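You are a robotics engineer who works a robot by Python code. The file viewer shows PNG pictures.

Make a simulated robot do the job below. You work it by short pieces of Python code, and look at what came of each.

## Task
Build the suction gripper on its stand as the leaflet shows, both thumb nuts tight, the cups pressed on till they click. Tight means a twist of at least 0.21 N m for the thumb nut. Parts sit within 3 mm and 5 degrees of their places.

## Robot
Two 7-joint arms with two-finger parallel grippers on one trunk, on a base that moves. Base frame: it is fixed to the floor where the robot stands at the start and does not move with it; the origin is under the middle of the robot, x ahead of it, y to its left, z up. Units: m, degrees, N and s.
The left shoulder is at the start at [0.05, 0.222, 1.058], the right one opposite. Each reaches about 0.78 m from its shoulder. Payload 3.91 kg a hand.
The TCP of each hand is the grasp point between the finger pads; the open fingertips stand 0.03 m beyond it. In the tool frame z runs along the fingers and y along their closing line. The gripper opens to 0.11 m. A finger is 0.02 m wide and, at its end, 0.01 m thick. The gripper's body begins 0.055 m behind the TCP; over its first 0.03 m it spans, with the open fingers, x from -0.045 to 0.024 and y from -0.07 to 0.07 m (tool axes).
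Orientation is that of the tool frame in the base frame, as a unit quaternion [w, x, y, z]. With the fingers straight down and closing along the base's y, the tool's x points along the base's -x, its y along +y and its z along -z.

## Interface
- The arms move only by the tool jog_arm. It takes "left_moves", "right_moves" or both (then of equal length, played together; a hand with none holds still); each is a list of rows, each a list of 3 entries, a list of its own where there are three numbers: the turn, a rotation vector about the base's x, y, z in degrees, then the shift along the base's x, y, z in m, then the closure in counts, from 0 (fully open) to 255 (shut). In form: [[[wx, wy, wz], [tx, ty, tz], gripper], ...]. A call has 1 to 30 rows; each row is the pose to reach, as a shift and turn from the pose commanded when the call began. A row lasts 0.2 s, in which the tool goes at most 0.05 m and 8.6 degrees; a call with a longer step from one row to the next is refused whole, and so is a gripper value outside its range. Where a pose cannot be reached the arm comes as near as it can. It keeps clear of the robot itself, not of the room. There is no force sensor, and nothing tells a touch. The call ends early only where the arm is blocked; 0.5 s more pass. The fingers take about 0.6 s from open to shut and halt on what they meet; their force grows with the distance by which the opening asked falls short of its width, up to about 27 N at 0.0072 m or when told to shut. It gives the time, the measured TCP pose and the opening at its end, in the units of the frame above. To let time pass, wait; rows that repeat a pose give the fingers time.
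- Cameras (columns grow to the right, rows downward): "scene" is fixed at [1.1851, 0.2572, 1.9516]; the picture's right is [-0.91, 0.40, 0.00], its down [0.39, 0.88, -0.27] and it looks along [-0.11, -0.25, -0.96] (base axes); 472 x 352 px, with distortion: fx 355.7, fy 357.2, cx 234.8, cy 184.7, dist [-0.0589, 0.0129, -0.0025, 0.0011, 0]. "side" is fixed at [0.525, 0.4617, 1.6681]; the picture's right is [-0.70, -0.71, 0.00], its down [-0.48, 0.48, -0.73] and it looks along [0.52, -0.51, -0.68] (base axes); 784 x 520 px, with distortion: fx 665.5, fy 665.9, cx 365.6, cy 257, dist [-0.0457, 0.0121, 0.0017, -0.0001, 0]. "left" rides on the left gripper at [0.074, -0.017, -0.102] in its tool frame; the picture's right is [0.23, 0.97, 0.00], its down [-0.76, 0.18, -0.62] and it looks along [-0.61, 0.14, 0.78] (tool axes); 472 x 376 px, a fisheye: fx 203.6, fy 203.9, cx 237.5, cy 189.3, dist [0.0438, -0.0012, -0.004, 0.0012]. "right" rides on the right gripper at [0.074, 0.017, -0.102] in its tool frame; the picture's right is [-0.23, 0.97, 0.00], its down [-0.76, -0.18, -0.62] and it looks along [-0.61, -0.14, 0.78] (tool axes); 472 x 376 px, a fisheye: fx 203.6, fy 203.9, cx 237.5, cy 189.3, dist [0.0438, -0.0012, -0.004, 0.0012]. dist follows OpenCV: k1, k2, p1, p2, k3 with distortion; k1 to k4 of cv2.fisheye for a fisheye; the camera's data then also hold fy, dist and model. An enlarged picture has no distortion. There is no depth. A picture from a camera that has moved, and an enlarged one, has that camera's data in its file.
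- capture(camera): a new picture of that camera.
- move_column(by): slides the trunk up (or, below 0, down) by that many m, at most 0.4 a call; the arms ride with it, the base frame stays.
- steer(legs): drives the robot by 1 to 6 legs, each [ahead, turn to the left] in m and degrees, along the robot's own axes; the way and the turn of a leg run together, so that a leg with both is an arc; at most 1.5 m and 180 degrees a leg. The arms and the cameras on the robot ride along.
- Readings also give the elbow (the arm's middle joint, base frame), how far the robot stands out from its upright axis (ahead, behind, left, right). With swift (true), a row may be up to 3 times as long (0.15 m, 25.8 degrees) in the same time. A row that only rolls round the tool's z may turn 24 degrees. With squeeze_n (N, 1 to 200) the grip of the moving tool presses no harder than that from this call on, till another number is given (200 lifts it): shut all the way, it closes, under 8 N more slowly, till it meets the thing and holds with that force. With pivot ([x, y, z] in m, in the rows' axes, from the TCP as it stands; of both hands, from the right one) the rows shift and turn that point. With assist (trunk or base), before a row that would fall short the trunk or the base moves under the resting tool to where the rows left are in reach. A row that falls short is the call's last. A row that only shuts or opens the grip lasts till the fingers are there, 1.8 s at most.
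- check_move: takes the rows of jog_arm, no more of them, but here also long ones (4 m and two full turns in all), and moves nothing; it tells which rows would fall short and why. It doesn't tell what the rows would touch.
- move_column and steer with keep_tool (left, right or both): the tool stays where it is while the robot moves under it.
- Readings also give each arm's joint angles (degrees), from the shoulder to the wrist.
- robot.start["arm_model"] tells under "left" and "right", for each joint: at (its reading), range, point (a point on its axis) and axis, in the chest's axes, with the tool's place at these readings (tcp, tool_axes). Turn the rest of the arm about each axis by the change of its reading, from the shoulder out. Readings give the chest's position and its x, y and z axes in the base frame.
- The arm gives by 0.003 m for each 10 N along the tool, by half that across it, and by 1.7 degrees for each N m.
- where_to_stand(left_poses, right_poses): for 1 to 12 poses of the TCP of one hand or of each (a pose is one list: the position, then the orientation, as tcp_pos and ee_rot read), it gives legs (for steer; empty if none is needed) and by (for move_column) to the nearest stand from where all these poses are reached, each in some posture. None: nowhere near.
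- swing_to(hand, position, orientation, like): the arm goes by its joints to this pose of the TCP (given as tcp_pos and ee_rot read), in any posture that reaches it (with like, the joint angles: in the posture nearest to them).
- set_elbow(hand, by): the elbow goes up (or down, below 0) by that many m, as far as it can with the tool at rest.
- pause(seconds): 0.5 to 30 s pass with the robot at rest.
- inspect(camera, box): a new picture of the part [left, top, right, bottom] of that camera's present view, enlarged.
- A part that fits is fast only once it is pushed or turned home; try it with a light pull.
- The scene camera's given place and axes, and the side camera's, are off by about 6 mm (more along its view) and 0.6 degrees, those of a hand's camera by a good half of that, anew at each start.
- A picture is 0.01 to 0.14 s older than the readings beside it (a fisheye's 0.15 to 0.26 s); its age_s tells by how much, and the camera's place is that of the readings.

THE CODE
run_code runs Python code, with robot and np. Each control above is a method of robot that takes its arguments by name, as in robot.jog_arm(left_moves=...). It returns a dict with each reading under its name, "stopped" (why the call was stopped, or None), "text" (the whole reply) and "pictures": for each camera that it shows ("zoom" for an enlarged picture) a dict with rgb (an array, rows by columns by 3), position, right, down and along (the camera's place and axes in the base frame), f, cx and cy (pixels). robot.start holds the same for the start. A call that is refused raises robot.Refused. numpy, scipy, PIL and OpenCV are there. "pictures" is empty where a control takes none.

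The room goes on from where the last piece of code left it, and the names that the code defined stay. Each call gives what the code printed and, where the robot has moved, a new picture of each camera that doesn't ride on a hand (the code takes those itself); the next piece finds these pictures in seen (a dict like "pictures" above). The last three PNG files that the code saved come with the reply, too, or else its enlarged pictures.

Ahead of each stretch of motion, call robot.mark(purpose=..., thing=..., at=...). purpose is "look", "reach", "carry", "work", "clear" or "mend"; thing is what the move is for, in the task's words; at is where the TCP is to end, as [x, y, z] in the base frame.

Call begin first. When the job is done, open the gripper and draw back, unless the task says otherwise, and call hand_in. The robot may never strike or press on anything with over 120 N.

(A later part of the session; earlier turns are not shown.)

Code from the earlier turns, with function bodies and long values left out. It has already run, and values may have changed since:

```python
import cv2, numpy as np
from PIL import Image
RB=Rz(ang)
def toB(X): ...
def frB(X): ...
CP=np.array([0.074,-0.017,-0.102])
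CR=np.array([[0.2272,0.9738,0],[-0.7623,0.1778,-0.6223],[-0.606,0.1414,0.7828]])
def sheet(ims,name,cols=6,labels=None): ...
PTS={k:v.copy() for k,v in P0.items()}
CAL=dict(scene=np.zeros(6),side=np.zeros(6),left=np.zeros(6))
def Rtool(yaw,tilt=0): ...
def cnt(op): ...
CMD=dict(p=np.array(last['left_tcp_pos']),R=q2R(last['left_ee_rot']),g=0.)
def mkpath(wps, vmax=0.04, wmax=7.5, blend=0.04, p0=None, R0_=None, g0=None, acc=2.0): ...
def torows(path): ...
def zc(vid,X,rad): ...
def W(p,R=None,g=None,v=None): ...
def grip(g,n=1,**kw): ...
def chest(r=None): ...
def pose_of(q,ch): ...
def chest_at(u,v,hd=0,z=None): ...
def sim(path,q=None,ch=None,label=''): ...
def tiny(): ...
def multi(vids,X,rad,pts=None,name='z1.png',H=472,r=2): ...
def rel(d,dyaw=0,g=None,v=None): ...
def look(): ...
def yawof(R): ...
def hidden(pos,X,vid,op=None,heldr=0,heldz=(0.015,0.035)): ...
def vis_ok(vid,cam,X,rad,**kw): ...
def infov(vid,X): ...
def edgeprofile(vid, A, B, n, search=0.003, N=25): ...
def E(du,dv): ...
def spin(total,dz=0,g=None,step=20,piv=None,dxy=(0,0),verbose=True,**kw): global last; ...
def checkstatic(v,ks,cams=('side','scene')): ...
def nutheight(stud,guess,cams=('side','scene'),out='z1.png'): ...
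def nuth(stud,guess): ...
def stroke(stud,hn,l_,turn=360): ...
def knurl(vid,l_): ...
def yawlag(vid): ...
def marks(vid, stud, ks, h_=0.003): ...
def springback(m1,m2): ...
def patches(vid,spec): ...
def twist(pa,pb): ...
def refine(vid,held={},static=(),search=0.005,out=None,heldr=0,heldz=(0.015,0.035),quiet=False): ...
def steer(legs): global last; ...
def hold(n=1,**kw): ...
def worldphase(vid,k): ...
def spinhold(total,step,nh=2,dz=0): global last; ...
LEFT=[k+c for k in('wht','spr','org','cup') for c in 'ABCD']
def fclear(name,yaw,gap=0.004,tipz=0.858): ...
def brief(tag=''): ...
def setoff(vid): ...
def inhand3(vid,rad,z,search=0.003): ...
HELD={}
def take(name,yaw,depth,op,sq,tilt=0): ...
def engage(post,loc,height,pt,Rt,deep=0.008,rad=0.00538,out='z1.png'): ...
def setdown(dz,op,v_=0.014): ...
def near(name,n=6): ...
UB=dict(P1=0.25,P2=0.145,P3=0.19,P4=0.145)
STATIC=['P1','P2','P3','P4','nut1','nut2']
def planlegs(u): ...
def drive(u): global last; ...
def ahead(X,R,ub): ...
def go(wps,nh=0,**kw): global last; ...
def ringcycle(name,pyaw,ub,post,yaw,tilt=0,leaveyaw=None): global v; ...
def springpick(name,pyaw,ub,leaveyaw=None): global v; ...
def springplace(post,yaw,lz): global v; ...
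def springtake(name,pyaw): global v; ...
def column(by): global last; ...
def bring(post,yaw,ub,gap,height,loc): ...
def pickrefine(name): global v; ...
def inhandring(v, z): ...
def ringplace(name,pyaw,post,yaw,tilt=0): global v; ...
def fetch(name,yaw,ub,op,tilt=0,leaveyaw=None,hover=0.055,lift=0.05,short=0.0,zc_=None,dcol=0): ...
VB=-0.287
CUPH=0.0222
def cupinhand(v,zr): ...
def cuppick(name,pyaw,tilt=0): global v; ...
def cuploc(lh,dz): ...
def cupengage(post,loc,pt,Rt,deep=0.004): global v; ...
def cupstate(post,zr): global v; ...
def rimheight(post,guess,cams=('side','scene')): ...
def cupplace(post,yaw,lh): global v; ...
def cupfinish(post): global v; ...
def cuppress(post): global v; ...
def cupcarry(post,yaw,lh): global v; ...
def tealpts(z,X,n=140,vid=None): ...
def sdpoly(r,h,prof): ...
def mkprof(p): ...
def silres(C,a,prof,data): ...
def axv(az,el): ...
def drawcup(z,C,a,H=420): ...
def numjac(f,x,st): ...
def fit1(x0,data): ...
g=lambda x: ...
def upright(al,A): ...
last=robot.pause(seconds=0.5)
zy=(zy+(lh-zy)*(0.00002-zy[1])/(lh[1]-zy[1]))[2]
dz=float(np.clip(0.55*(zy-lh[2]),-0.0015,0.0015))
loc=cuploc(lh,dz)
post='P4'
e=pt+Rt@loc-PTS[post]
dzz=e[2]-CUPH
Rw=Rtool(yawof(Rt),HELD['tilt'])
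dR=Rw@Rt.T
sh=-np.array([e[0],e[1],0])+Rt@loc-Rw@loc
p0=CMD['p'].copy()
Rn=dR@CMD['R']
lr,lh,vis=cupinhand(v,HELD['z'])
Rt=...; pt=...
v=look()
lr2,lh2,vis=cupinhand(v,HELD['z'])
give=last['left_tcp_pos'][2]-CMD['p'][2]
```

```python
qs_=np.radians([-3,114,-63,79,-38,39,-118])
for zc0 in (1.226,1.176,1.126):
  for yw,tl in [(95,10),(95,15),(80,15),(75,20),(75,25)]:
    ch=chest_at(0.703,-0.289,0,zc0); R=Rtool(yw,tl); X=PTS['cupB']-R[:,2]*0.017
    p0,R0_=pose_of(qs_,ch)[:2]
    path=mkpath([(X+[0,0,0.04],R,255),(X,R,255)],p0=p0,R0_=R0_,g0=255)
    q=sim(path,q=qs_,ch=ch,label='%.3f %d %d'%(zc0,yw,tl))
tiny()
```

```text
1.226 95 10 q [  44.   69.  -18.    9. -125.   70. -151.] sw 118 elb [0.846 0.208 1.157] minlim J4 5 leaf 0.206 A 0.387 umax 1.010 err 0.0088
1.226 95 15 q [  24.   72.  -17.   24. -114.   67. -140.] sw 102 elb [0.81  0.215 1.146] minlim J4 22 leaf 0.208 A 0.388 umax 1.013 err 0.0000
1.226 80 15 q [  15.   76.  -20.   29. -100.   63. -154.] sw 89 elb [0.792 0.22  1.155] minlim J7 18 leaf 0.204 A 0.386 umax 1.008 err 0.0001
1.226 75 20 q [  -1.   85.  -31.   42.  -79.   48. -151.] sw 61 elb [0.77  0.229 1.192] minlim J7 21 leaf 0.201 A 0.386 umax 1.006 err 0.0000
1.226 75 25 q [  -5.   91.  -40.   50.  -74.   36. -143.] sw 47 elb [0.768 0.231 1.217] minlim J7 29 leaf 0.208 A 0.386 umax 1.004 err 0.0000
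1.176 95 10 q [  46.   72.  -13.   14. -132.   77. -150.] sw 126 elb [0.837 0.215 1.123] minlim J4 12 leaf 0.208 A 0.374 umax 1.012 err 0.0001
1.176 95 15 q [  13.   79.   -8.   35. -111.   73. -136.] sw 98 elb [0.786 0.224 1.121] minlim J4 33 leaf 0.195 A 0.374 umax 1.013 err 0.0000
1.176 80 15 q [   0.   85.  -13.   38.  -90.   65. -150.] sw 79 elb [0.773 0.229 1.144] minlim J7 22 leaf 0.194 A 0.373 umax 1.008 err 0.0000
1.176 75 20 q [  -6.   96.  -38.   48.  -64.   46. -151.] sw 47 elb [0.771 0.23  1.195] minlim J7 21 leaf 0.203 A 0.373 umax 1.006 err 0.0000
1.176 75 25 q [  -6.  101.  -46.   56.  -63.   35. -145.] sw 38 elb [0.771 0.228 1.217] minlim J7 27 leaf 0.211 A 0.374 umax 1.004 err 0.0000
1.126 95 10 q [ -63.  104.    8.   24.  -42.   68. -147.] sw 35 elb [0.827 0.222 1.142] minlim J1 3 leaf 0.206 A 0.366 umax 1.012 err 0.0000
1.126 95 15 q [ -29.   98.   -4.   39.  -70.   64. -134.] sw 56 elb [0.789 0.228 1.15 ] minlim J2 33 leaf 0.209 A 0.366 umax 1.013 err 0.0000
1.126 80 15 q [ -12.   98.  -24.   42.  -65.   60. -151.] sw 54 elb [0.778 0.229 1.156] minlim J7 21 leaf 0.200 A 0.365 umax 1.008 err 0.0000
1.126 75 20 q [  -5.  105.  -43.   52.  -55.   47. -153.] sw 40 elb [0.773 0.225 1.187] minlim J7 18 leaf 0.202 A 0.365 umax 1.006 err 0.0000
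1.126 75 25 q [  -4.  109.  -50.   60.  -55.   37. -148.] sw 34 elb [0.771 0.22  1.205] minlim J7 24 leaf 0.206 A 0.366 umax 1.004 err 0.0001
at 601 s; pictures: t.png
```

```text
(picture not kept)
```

```python
robot.mark(purpose='clear',thing='cup',at=(CMD['p']+[0,0,0.04]).round(3).tolist())
grip(cnt(0.054),verbose=False)
v=fetch('cupB',80,0.70,0.054,tilt=15,lift=0.04,leaveyaw=85)
rimheight('P4',0.018); rimheight('P1',0.018); rimheight('P2',0.018)
pt,Rt=refine(v,static=['cupB']); print(toB(pt))
Zs=multi([v,'side','scene'],PTS['cupB'],0.06,pts=[PTS['cupB']],name='z1.png',H=340)
R=Rtool(80,15); setoff(v); pg=PTS['cupB']-R[:,2]*0.017; path=mkpath([W(pg,R,cnt(0.053),0.012)],acc=1.5); sim(path); print(robot.check_move(left_moves=torows(path))['text'][:400])
```

```text
drove t608 [0.937  0.4851 1.0691] open 0.0539 q [-7, 115, -41, 57, -48, 57, -142] elbz 1.34 base [ 0.702 -0.285  0.729]
hover t611 [0.9348 0.5105 0.9387] open 0.0539 q [-55, 98, 7, 40, -54, 50, -151] elbz 1.23 base [ 0.702 -0.285  0.729]
rim above tip ['side 17.8 (lat 0.8 r 22.0 e 0.10)', 'scene 17.8 (lat 0.6 r 21.4 e 0.10)']
rim above tip ['side 18.7 (lat 0.7 r 21.6 e 0.17)', 'scene 17.1 (lat 0.1 r 21.7 e 0.13)']
rim above tip ['side 18.0 (lat 0.2 r 21.9 e 0.03)', 'scene 18.0 (lat 0.0 r 22.0 e 0.05)']
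refine [ 0.8 -0.7 -0.1] [-0.01 -0.01 -0.  ] {'cupB': 0.06}
[0.9353 0.5103 0.9388]
 q [ -66.  103.    0.   42.  -36.   43. -156.] sw 24 elb [0.81  0.229 1.235] minlim J1 0 leaf 0.242 A 0.394 umax 1.008 err 0.0148
left hand would fall short: row 3, 4, 5 (row 3: joint 1 at its end (1 is at the shoulder); short by 0.01 m and 0.0 degrees; another posture of the arm reaches the last pose; with assist the robot looks for a place from which the rows are in reach)
at 611 s; pictures: scene, side, z1.png
```

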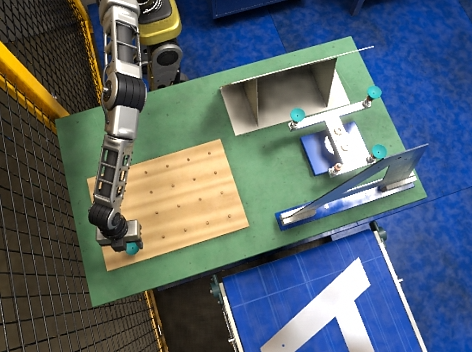

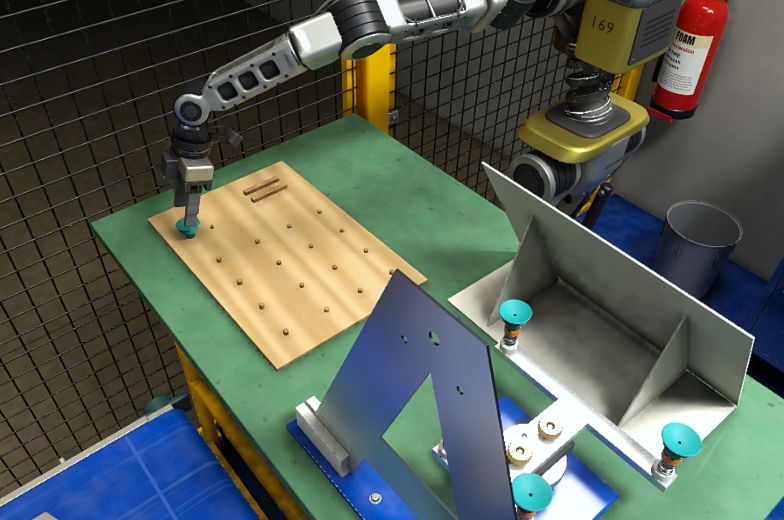

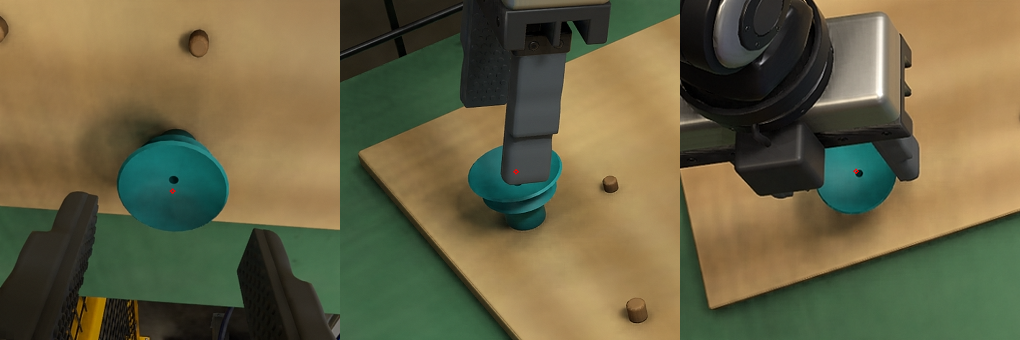

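```python
qn=np.radians(last['left_joint angles']); cp_,cR_=chest(); ch=(cp_-[0,0,0.029],cR_); print(ch[0][2])
p0=CMD['p']-[0,0,0.029]
path=mkpath([W(pg,R,0,0.008)],p0=p0); q=sim(path,q=qn,ch=ch,label='grip')
R3=Rtool(103,15); X=PTS['P3']+[0,0,0.044+CUPH]-R3@np.array([0.002,0,0.024]); Xa,Ra=ahead(X,R3,UB['P3'])
path=mkpath([(pg+[0,0,0.04],R,255,0.016),(Xa,Ra,255,0.032)],p0=pg,R0_=R); q=sim(path,q=q,ch=ch,label='carry')
ch2=chest_at(UB['P3'],VB,0,ch[0][2]); q=sim(mkpath([(X-[0,0,0.062],R3,255)],p0=X,R0_=R3),q=q,ch=ch2,label='press'); tiny()
```

```text
1.1974
grip q [ -65.  104.    1.   37.  -34.   48. -158.] sw 25 elb [0.815 0.228 1.208] minlim J1 1 leaf 0.230 A 0.395 umax 1.010 err 0.0020
carry q [  -8.  131.  -80.   67.   -6.   49. -157.] sw -0 elb [0.771 0.176 1.375] minlim J1 1 leaf 0.243 A 0.331 umax 1.008 err 0.0001
press q [  -9.  125.  -79.   69.   -7.   41. -156.] sw 0 elb [0.268 0.19  1.349] minlim J7 15 leaf 0.145 A 0.043 umax 0.365 err 0.0000
at 611 s; pictures: t.png
```

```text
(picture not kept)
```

```python
w=W(pg,R,cnt(0.054),0.008); dzc=w[0][2]-CMD['p'][2]; print(dzc,(w[0]-CMD['p'])@RB)
for f_ in (0,0.1,0.2):
    tgt=w[0].copy(); tgt[2]=CMD['p'][2]+f_*dzc
    path=mkpath([(tgt,w[1],w[2],0.004)],acc=1.0); sim(path); print(robot.check_move(left_moves=torows(path))['text'][:200])
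for tl in (18,20):
    R_=Rtool(80,tl); path=mkpath([W(PTS['cupB']-R_[:,2]*0.017,R_,cnt(0.053),0.012)],acc=1.5); sim(path); print(tl,robot.check_move(left_moves=torows(path))['text'][:200])
tiny()
```

```text
-0.03652003251166769 [ 0.0022  0.0028 -0.0365]
 q [ -65.  101.    9.   37.  -45.   51. -155.] sw 35 elb [0.805 0.23  1.234] minlim J1 1 leaf 0.243 A 0.404 umax 1.010 err 0.0000
every row is in reach
 q [ -66.  104.    1.   37.  -34.   49. -159.] sw 25 elb [0.816 0.228 1.237] minlim J1 0 leaf 0.241 A 0.403 umax 1.010 err 0.0001
every row is in reach
 q [ -65.  104.    1.   37.  -34.   48. -158.] sw 25 elb [0.815 0.228 1.237] minlim J1 1 leaf 0.241 A 0.402 umax 1.010 err 0.0019
every row is in reach
 q [ -65.  102.    0.   44.  -41.   40. -153.] sw 26 elb [0.807 0.229 1.235] minlim J1 1 leaf 0.240 A 0.394 umax 1.008 err 0.0085
18 left hand would fall short: row 4, 5 (row 4: joint 1 at its end (1 is at the shoulder); short by 0.011 m and 0.0 degrees; another posture of the arm reaches the last pose; with assist the robot looks 
 q [ -66.  102.    1.   44.  -42.   37. -151.] sw 25 elb [0.809 0.229 1.234] minlim J1 0 leaf 0.239 A 0.394 umax 1.009 err 0.0033
20 left hand would fall short: row 5 (row 5: joint 1 at its end (1 is at the shoulder); short by 0.004 m and 0.0 degrees; another posture of the arm reaches the last pose; with assist the robot looks for
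at 611 s; pictures: scene, side, t.png
```

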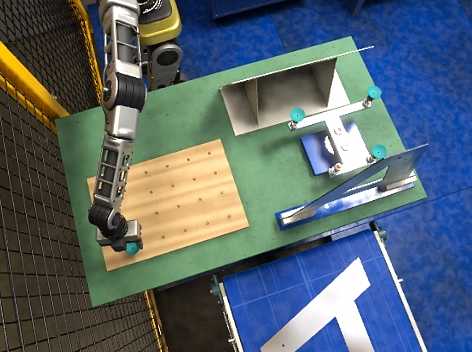

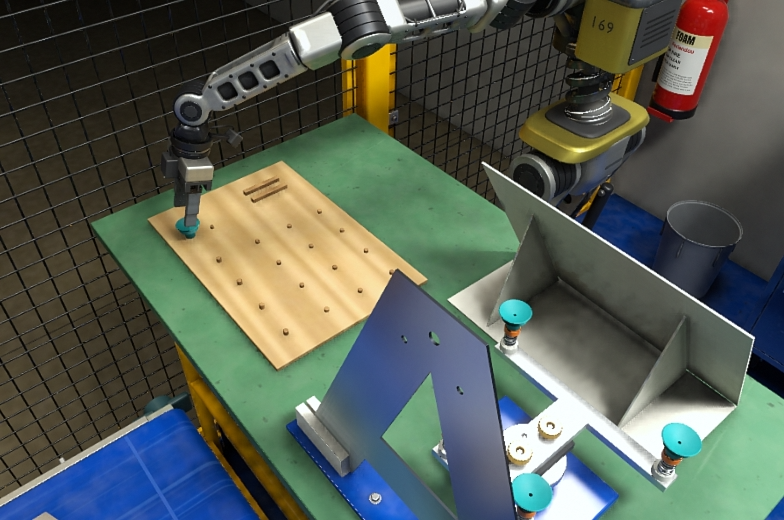

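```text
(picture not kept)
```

```python
robot.mark(purpose='reach',thing='cup',at=pg.round(3).tolist())
tgt=w[0].copy(); tgt[2]=CMD['p'][2]
go([(tgt,w[1],w[2],0.004)],acc=1.0)
column(round(float(dzc),4)); last=robot.pause(seconds=0.5)
v=look(); pt,Rt=refine(v,static=['cupB']); print('cup in tool',((PTS['cupB']-pt)@Rt*1e3).round(1))
Zs=multi([v,'side','scene'],PTS['cupB'],0.045,pts=[PTS['cupB']],name='z1.png',H=340)
```

```text
sim q [ -65.  101.    9.   37.  -45.   51. -155.] J1 1 [0.243 0.404 1.01 ] err 0.0000
column t613 [0.9377 0.5126 0.9039] open 0.0539 q [-65, 100, 10, 36, -45, 51, -155] elbz 1.19 base [ 0.702 -0.285  0.729]
refine [0.6 0.8 0.2] [ 0.01 -0.   -0.  ] {'cupB': 0.06}
cup in tool [ 0.9  0.6 17.2]
at 614 s; pictures: scene, side, z1.png
```

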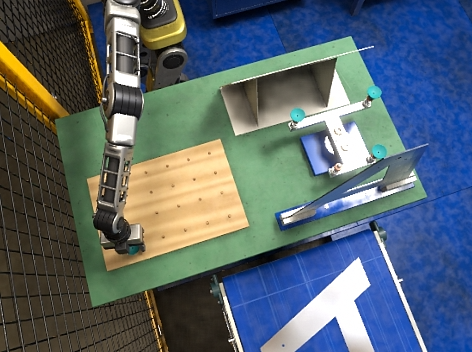

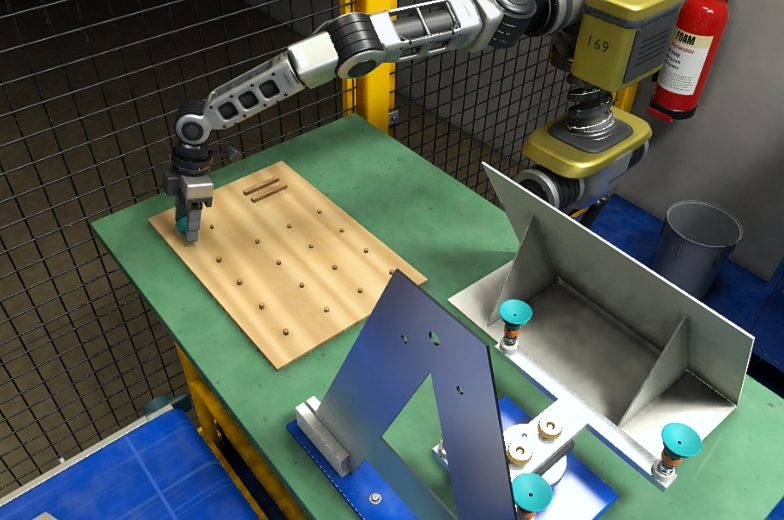

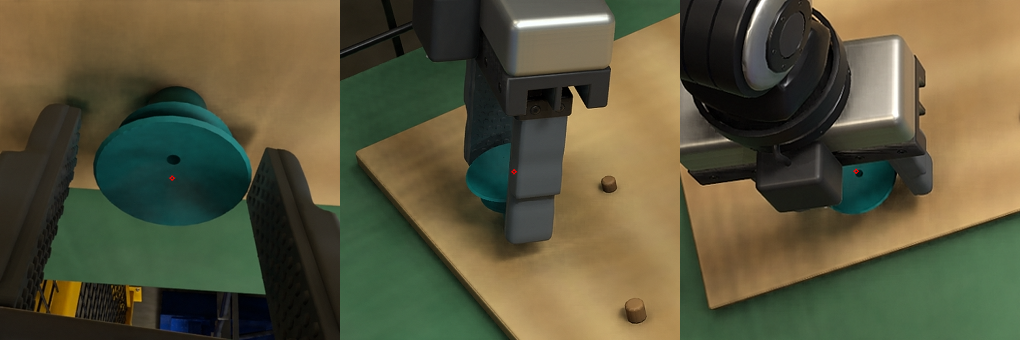

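```python
grip(255,verbose=False,squeeze_n=9); brief('grip')
HELD.update(name='cupB',z=0.0172,tilt=15,op=last['left_opening']); LEFT.remove('cupB'); assert abs(HELD['op']-0.043)<0.003
v=look(); lr,lh,vis=cupinhand(v,HELD['z'])
robot.mark(purpose='carry',thing='cup',at=(PTS['P3']+[0,0,0.03]).round(3).tolist())
go([rel([0,-0.004,0.03],0,255,0.012)],acc=1.5); brief('lift')
v=look(); lr,lh,vis=cupinhand(v,HELD['z'])
X=PTS['cupB']+[0,0,0.03]; Zs=multi([v,'side','scene'],X,0.045,name='z1.png',H=340)
R3=Rtool(103,15); X=PTS['P3']+[0,0,0.044+CUPH]-R3@lh; Xa,Ra=ahead(X,R3,UB['P3'])
path=mkpath([rel([0,-0.01,0.03],0,255,0.018),(Xa,Ra,255,0.032)]); sim(path); print(robot.check_move(left_moves=torows(path))['text'][:200])
```

```text
grip t615 [0.9376 0.5125 0.9037] open 0.0421 q [-65, 100, 10, 36, -45, 51, -155] elbz 1.19 base [ 0.702 -0.285  0.729]
rim [ 0.83  0.17 17.2 ] r 22.12 hole [ 2.51  0.1  24.36] r 1.98 z by y 23.7 hole-rim world [0.1  0.18]
lift t616 [0.9386 0.5095 0.9327] open 0.0421 q [-32, 97, -7, 42, -61, 55, -149] elbz 1.21 base [ 0.702 -0.285  0.729]
rim [ 0.83  0.19 17.2 ] r 22.13 hole [ 2.52  0.11 24.36] r 1.98 z by y 23.7 hole-rim world [0.1  0.17]
 q [   2.  130.  -78.   67.  -20.   52. -150.] sw 11 elb [0.743 0.177 1.369] minlim J2 17 leaf 0.219 A 0.331 umax 1.009 err 0.0000
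every row is in reach
at 616 s; pictures: scene, side, z1.png
```

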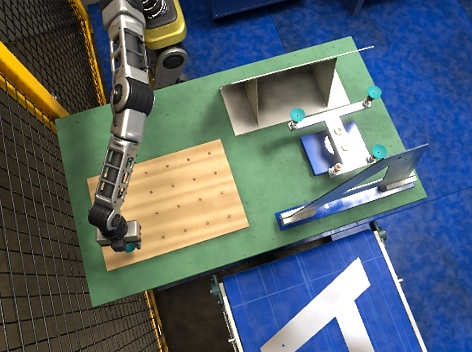

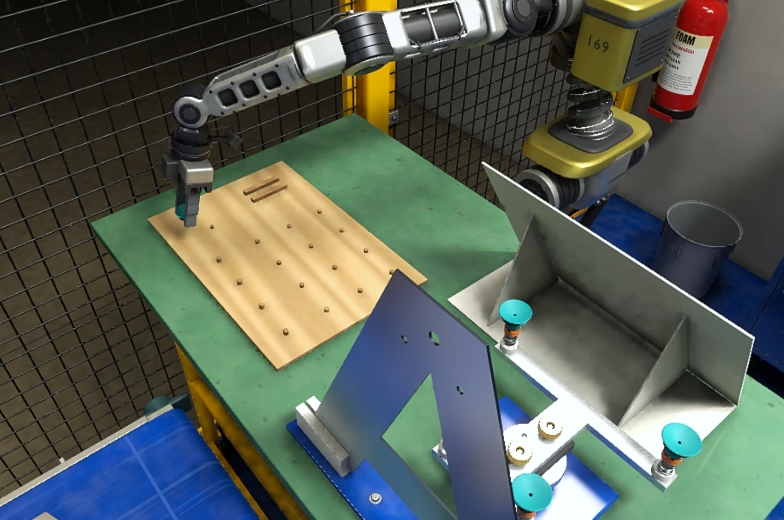

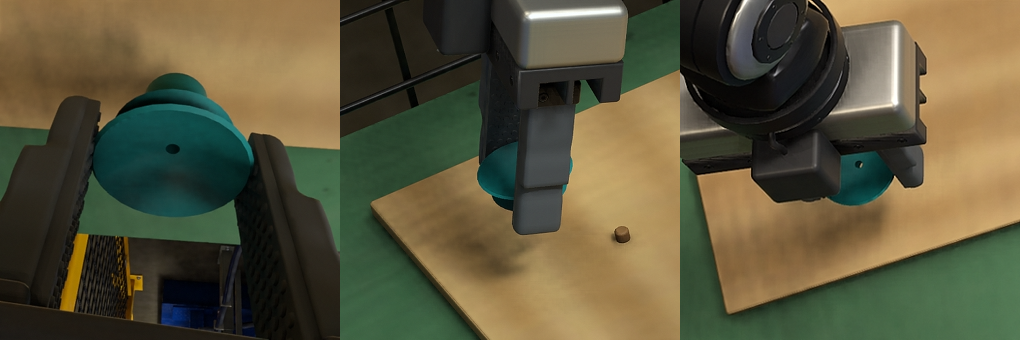

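```python
go([rel([0,-0.01,0.03],0,255,0.018),(Xa,Ra,255,0.032)]); brief(); assert abs(last['left_opening']-HELD['op'])<0.0015
drive(UB['P3']); assert abs(last['left_opening']-HELD['op'])<0.0015
last=robot.pause(seconds=0.5); v=look()
lr,lh,vis=cupinhand(v,HELD['z'])
zy=(CP+CAL['left'][:3]@CR); zy=(zy+(lh-zy)*(0.00002-zy[1])/(lh[1]-zy[1]))[2]; dz=float(np.clip(0.55*(zy-lh[2]),-0.0015,0.0015)); loc=cuploc(lh,dz)
for cams in ([],['side']):
    pt,Rt=refine(v,dict(hole=(loc,0.002,cams)),static=STATIC,heldr=0.022,heldz=(lr[2],lr[2]+0.004),search=0.003,out='z2.png')
    print('over post',((pt+Rt@loc-PTS['P3'])@RB*1e3).round(1),loc)
Zs=multi([v,'side','scene'],PTS['P3']+[0,0,0.02],0.07,pts=[PTS['P3']],name='z1.png',H=400)
```

```text
t619 [0.7831 0.4913 1.0801] open 0.0421 q [14, 127, -74, 65, -38, 56, -140] elbz 1.35 base [ 0.702 -0.285  0.729]
drove t622 [0.2859 0.4868 1.0794] open 0.0421 q [14, 127, -74, 65, -39, 56, -140] elbz 1.35 base [ 0.189 -0.29  -0.371]
rim [ 0.77  0.19 17.2 ] r 22.24 hole [ 2.51  0.07 24.34] r 1.98 z by y 24.0 hole-rim world [0.05 0.2 ]
refine [ 1.2 -0.9 -0.1] [-0.02 -0.02 -0.01] {'P3': 0.06, 'nut1': 0.17, 'nut2': 0.24}
over post [ 0.   1.2 65.5] [0.0026 0.     0.0241]
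refine [ 2.  -1.6  1. ] [ 0.09  0.06 -0.08] {'holeside': 0.16, 'P3': 0.5, 'nut1': 0.55, 'nut2': 0.2}
over post [ 0.9  0.7 66.9] [0.0026 0.     0.0241]
at 622 s; pictures: scene, side, z2.png, z1.png
```

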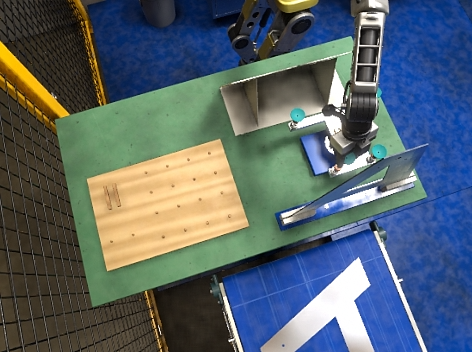

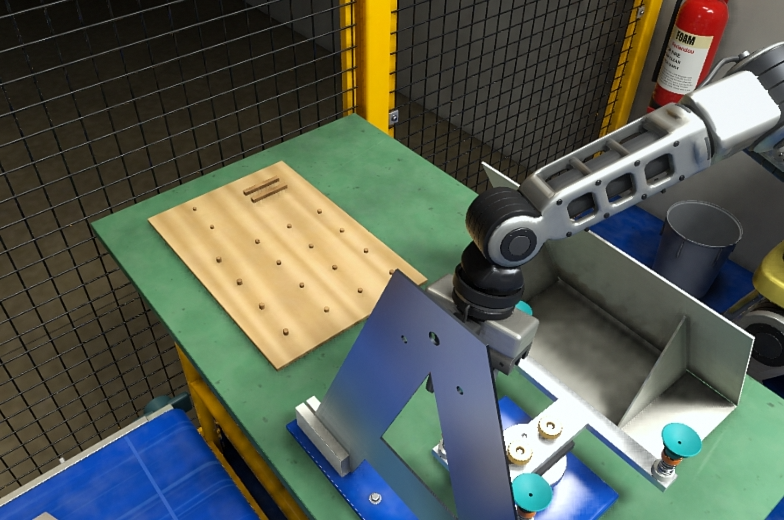

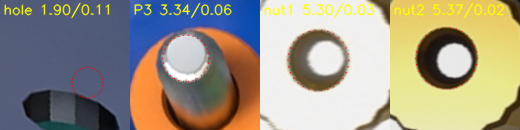

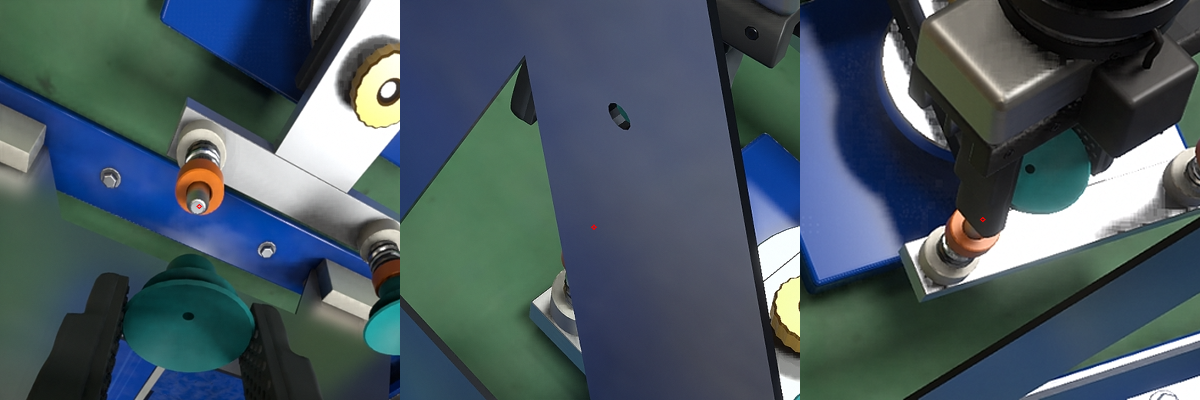

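```python
post='P3'
pt,Rt=refine(v,dict(hole=(loc,0.002,['scene'])),static=STATIC,heldr=0.022,heldz=(lr[2],lr[2]+0.004),search=0.003)
e=pt+Rt@loc-PTS[post]; print('over post',(e@RB*1e3).round(1)); assert np.linalg.norm((e@RB)[:2]-[0,0.0012])<0.001
dzz=e[2]-CUPH; Rw=Rtool(yawof(Rt),HELD['tilt']); dR=Rw@Rt.T
sh=-np.array([e[0],e[1],0])+Rt@loc-Rw@loc; p0=CMD['p'].copy(); Rn=dR@CMD['R']
go([(p0+sh+[0,0,-(dzz-0.012)],Rn,255,0.016),(p0+sh+[0,0,-(dzz-0.004)],Rn,255,0.008)],acc=1.5,nh=1); brief()
v=look(); lr,lh,vis=cupinhand(v,HELD['z'])
for cams in ([],['scene']):
    pt,Rt=refine(v,dict(hole=(loc,0.002,cams)),static=STATIC,heldr=0.022,heldz=(lr[2],lr[2]+0.004),search=0.003,out='z2.png')
    print('over post',((pt+Rt@loc-PTS[post])@RB*1e3).round(1))
Zs=multi([v,'side','scene'],PTS[post]+[0,0,0.01],0.05,pts=[PTS[post]],name='z1.png',H=400)
```

```text
refine [ 1.3 -1.4  0.2] [ 0.06 -0.01 -0.04] {'holescene': 0.2, 'P3': 0.08, 'nut1': 0.3, 'nut2': 0.19}
over post [ 0.2  0.9 65.9]
 t625 [0.2849 0.4855 1.0404] open 0.0421 q [14, 124, -76, 67, -40, 51, -138] elbz 1.34 base [ 0.189 -0.29  -0.371]
rim [ 0.77  0.21 17.2 ] r 22.22 hole [ 2.51  0.07 24.35] r 1.99 z by y 23.9 hole-rim world [0.08 0.21]
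refine [ 0.7 -0.7 -0.4] [-0.01 -0.02  0.  ] {'nut1': 0.06, 'nut2': 0.08}
over post [ 1.  -0.2 25.7]
refine [ 0.8 -1.1 -0.1] [ 0.06 -0.03 -0.02] {'holescene': 0.21, 'nut1': 0.22, 'nut2': 0.05}
over post [ 1.1 -0.4 26.1]
at 625 s; pictures: scene, side, z2.png, z1.png
```

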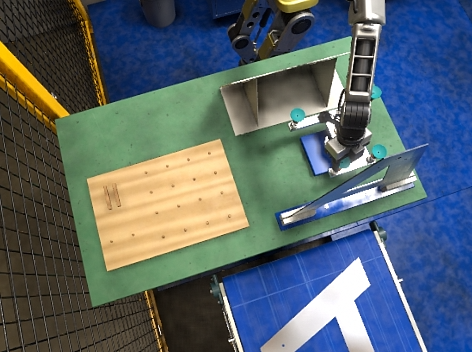

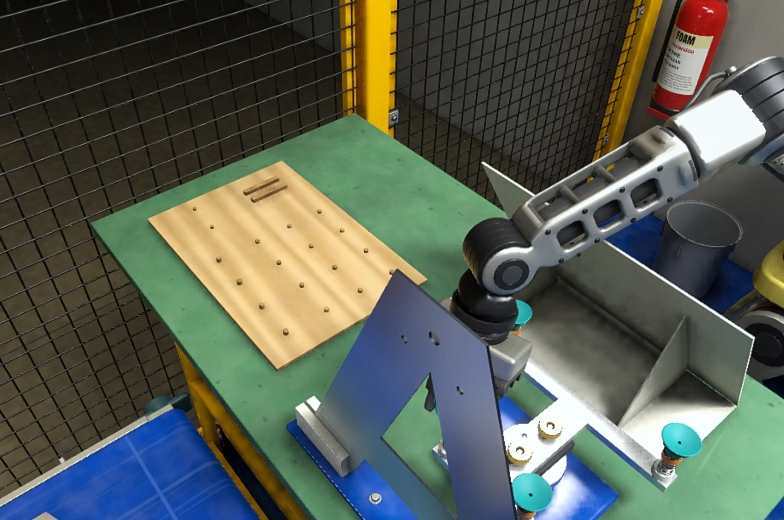

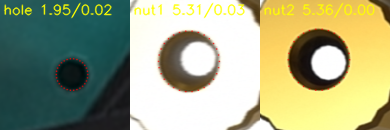

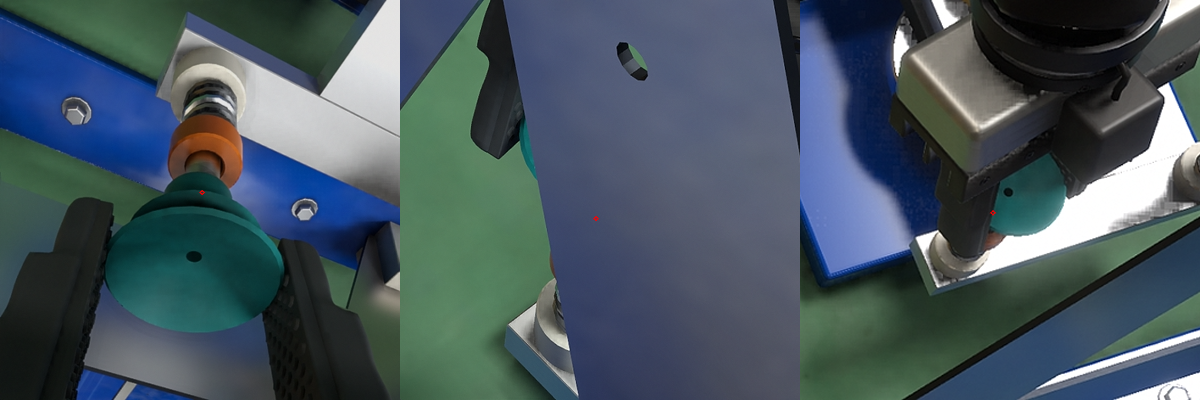

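```python
go([rel([-0.0009,0.0003,-0.002],0,255,0.003),rel([-0.0009,0.0003,-0.008],0,255,0.005)],acc=1.5,nh=1)
v=look(); lr2,lh2,vis=cupinhand(v,HELD['z']); give=last['left_tcp_pos'][2]-CMD['p'][2]; print('give %.1f'%(give*1e3))
assert np.linalg.norm(lh2-lh)<0.0008 and np.linalg.norm(lr2-lr)<0.0008 and give<0.0028
robot.mark(purpose='work',thing='cup',at=(CMD['p']-[0,0,0.008]).round(3).tolist())
grip(255,verbose=False,squeeze_n=200)
go([rel([-0.0002,0.0007,-0.0138],0,255,0.003)],acc=1.0,nh=1)
v=look(); cupinhand(v,HELD['z']); rimheight(post,0.018,cams=('scene',)); give=last['left_tcp_pos'][2]-CMD['p'][2]; z1=last['left_tcp_pos'][2]; print('pressed, give %.1f'%(give*1e3))
Z1=zc(v,PTS[post]-[0,0,0.015],0.04)
assert give>0.004
go([rel([0.0002,-0.0008,give+0.0026],0,255,0.004)],acc=1.0,nh=1)
v=look(); cupinhand(v,HELD['z']); rimheight(post,0.018,cams=('scene',)); print('pulled, give %.1f, hand rose %.1f'%((last['left_tcp_pos'][2]-CMD['p'][2])*1e3,(last['left_tcp_pos'][2]-z1)*1e3))
Z2=zc(v,PTS[post]-[0,0,0.015],0.04); brief()
sheet([cv2.resize(z['rgb'],(360,360),interpolation=cv2.INTER_AREA) for z in(Z1,Z2)],'z1.png',2)
```

```text
rim [ 0.85  0.27 17.2 ] r 21.49 hole [ 2.71  0.16 24.35] r 1.94 z by y 23.3 hole-rim world [0.05 0.08]
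give 1.9
rim [ 0.83  0.06 17.2 ] r 21.68 hole [ 2.69  0.14 24.34] r 1.96 z by y 23.4 hole-rim world [-0.08  0.08]
rim above tip ['scene 17.1 (lat 0.5 r 21.7 e 0.10)']
pressed, give 7.0
rim [ 0.82  0.19 17.2 ] r 21.92 hole [ 2.56  0.17 24.35] r 1.97 z by y 23.2 hole-rim world [-0.03  0.15]
rim above tip ['scene 16.9 (lat 0.1 r 21.8 e 0.11)']
pulled, give -2.5, hand rose 0.1
 t631 [0.2848 0.4862 1.0251] open 0.0415 q [15, 123, -77, 67, -40, 50, -138] elbz 1.33 base [ 0.189 -0.29  -0.371]
at 632 s; pictures: scene, side, z1.png
```

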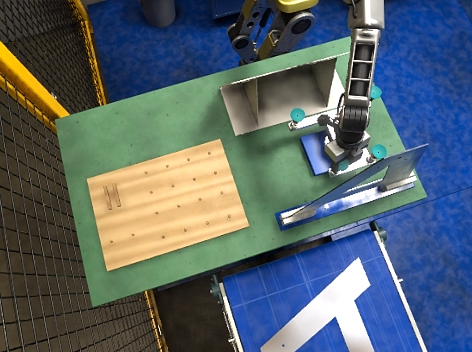

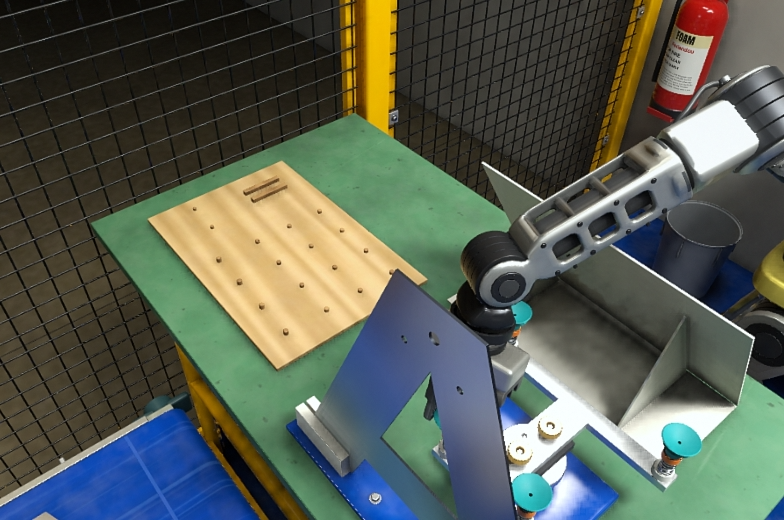

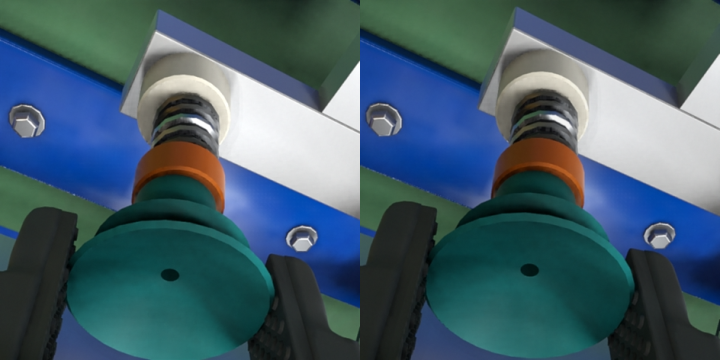

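```python
STATIC.remove('P3')
Xe=frB([0.42,0.44,1.17])
robot.mark(purpose='clear',thing='cup',at=Xe.round(3).tolist())
grip(cnt(0.058),verbose=False)
go([rel([0,-0.008,0.05],0,cnt(0.058),0.022),(Xe,Rtool(95,15),cnt(0.09),0.035)],nh=1); brief('clear')
v=look()
for p_ in ('P1','P2','P3','P4'):
    print(p_,end=' '); rimheight(p_,0.018,cams=('scene',) if p_=='P3' else ('side','scene'))
Xc=(PTS['P1']+PTS['P2']+PTS['P3']+PTS['P4'])/4-[0,0,0.03]
Zs=multi([v,'side','scene'],Xc,0.19,name='z1.png',H=520)
```

```text
clear t636 [0.4182 0.4407 1.1701] open 0.0907 q [-2, 133, -47, 61, -38, 69, -135] elbz 1.38 base [ 0.189 -0.29  -0.371]
P1 rim above tip ['side 18.7 (lat 0.6 r 21.6 e 0.15)', 'scene 20.2 (lat 1.2 r 20.5 e 0.15)']
P2 rim above tip ['side 18.0 (lat 0.2 r 21.9 e 0.03)', 'scene 18.0 (lat 0.0 r 22.0 e 0.05)']
P3 rim above tip ['scene 17.2 (lat 0.1 r 21.9 e 0.07)']
P4 rim above tip ['side 17.9 (lat 0.8 r 21.9 e 0.09)', 'scene 17.8 (lat 0.5 r 21.3 e 0.07)']
at 635 s; pictures: scene, side, z1.png
```

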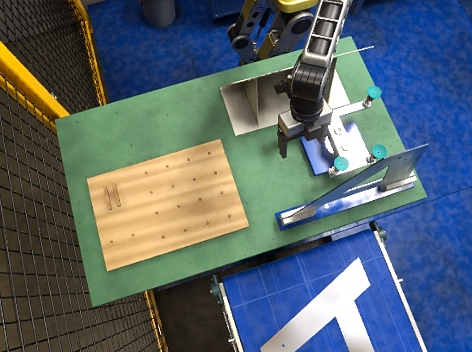

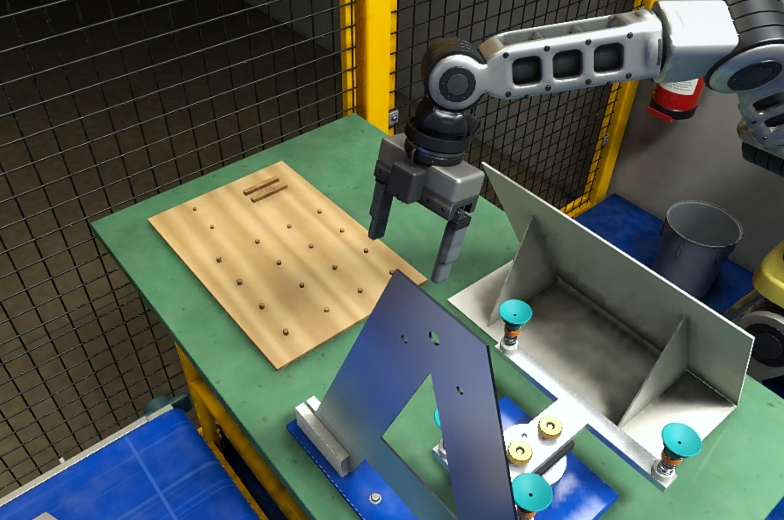

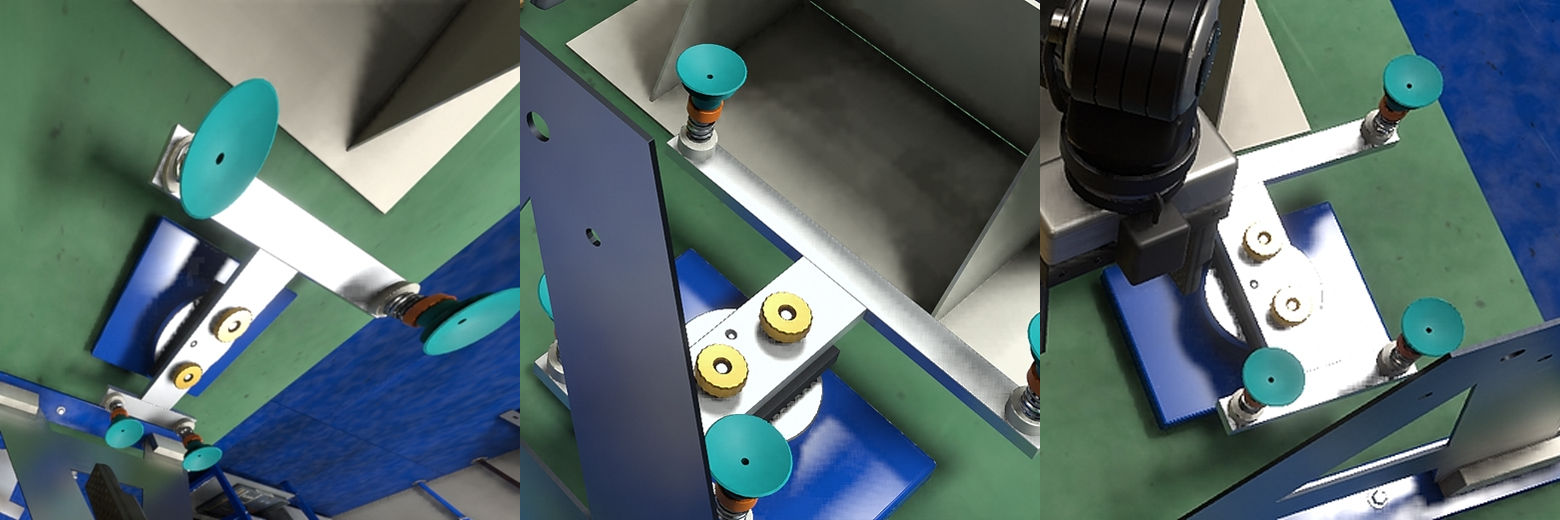

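```python
for c in ('scene','side'):
    a_=robot.start['pictures'][c]['rgb']; b_=robot.capture(camera=c)['pictures'][c]['rgb']
    Image.fromarray(np.hstack([a_,b_])).save('cmp_%s.png'%c)
ims=[]
for p_,c in (('P1','side'),('P2','side'),('P3',v),('P4','scene')):
    z_=zc(c,PTS[p_]-[0,0,0.012],0.05)['rgb']; h_,w_=z_.shape[:2]; ims.append(cv2.resize(z_[:,max(0,(w_-h_)//2):][:,:h_],(330,330),interpolation=cv2.INTER_AREA))
Image.fromarray(np.hstack(ims)).save('z1.png')
```

```text
at 635 s; pictures: cmp_scene.png, cmp_side.png, z1.png
```

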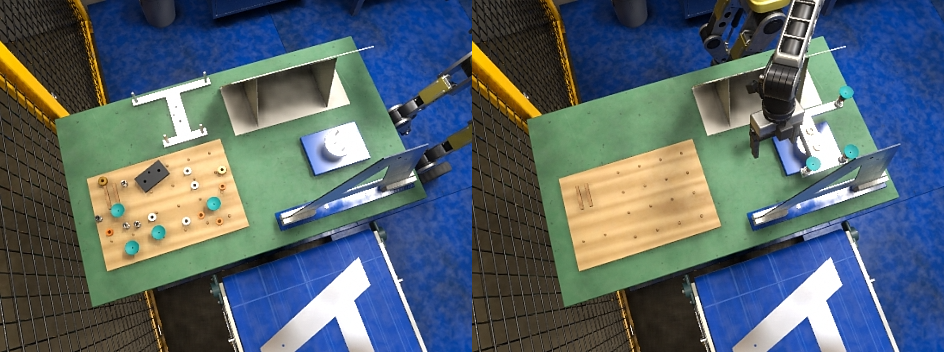

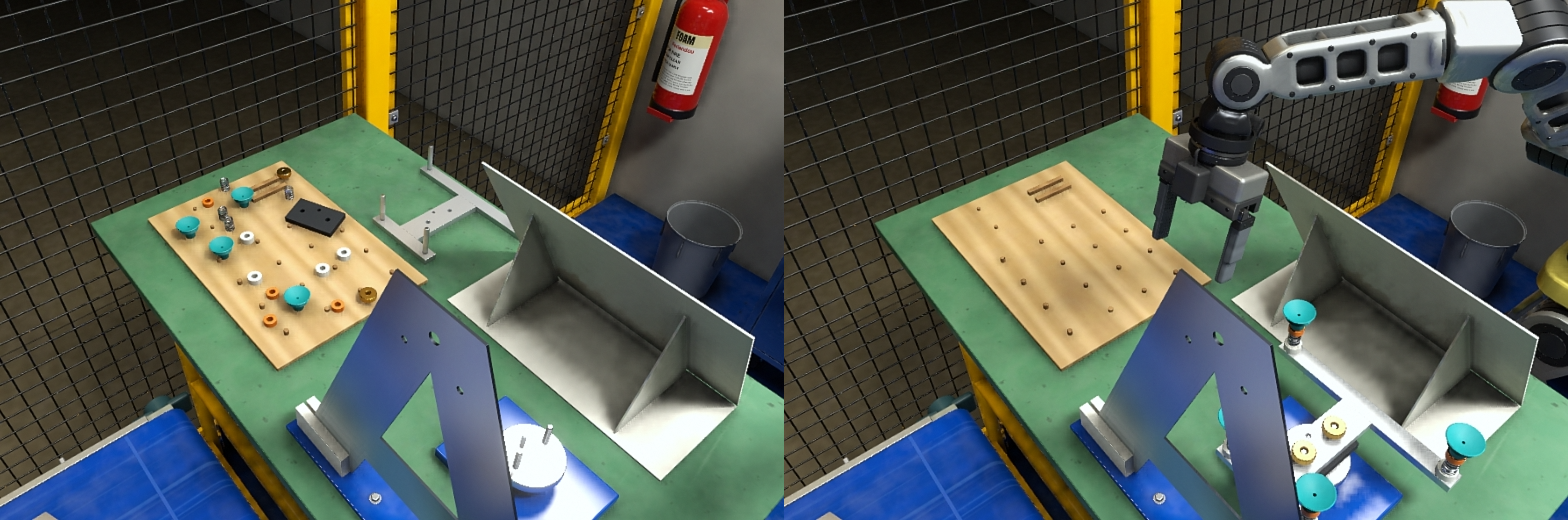

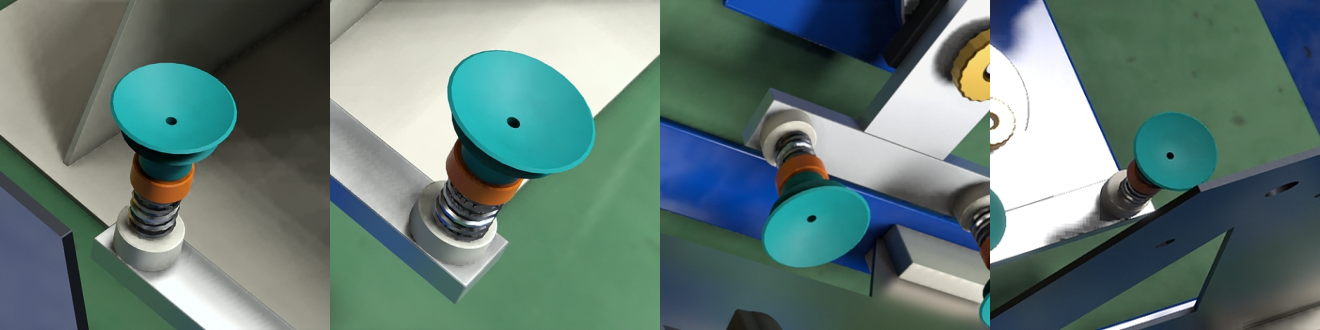

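Request:
hand_in()

```text
Handed in.
```

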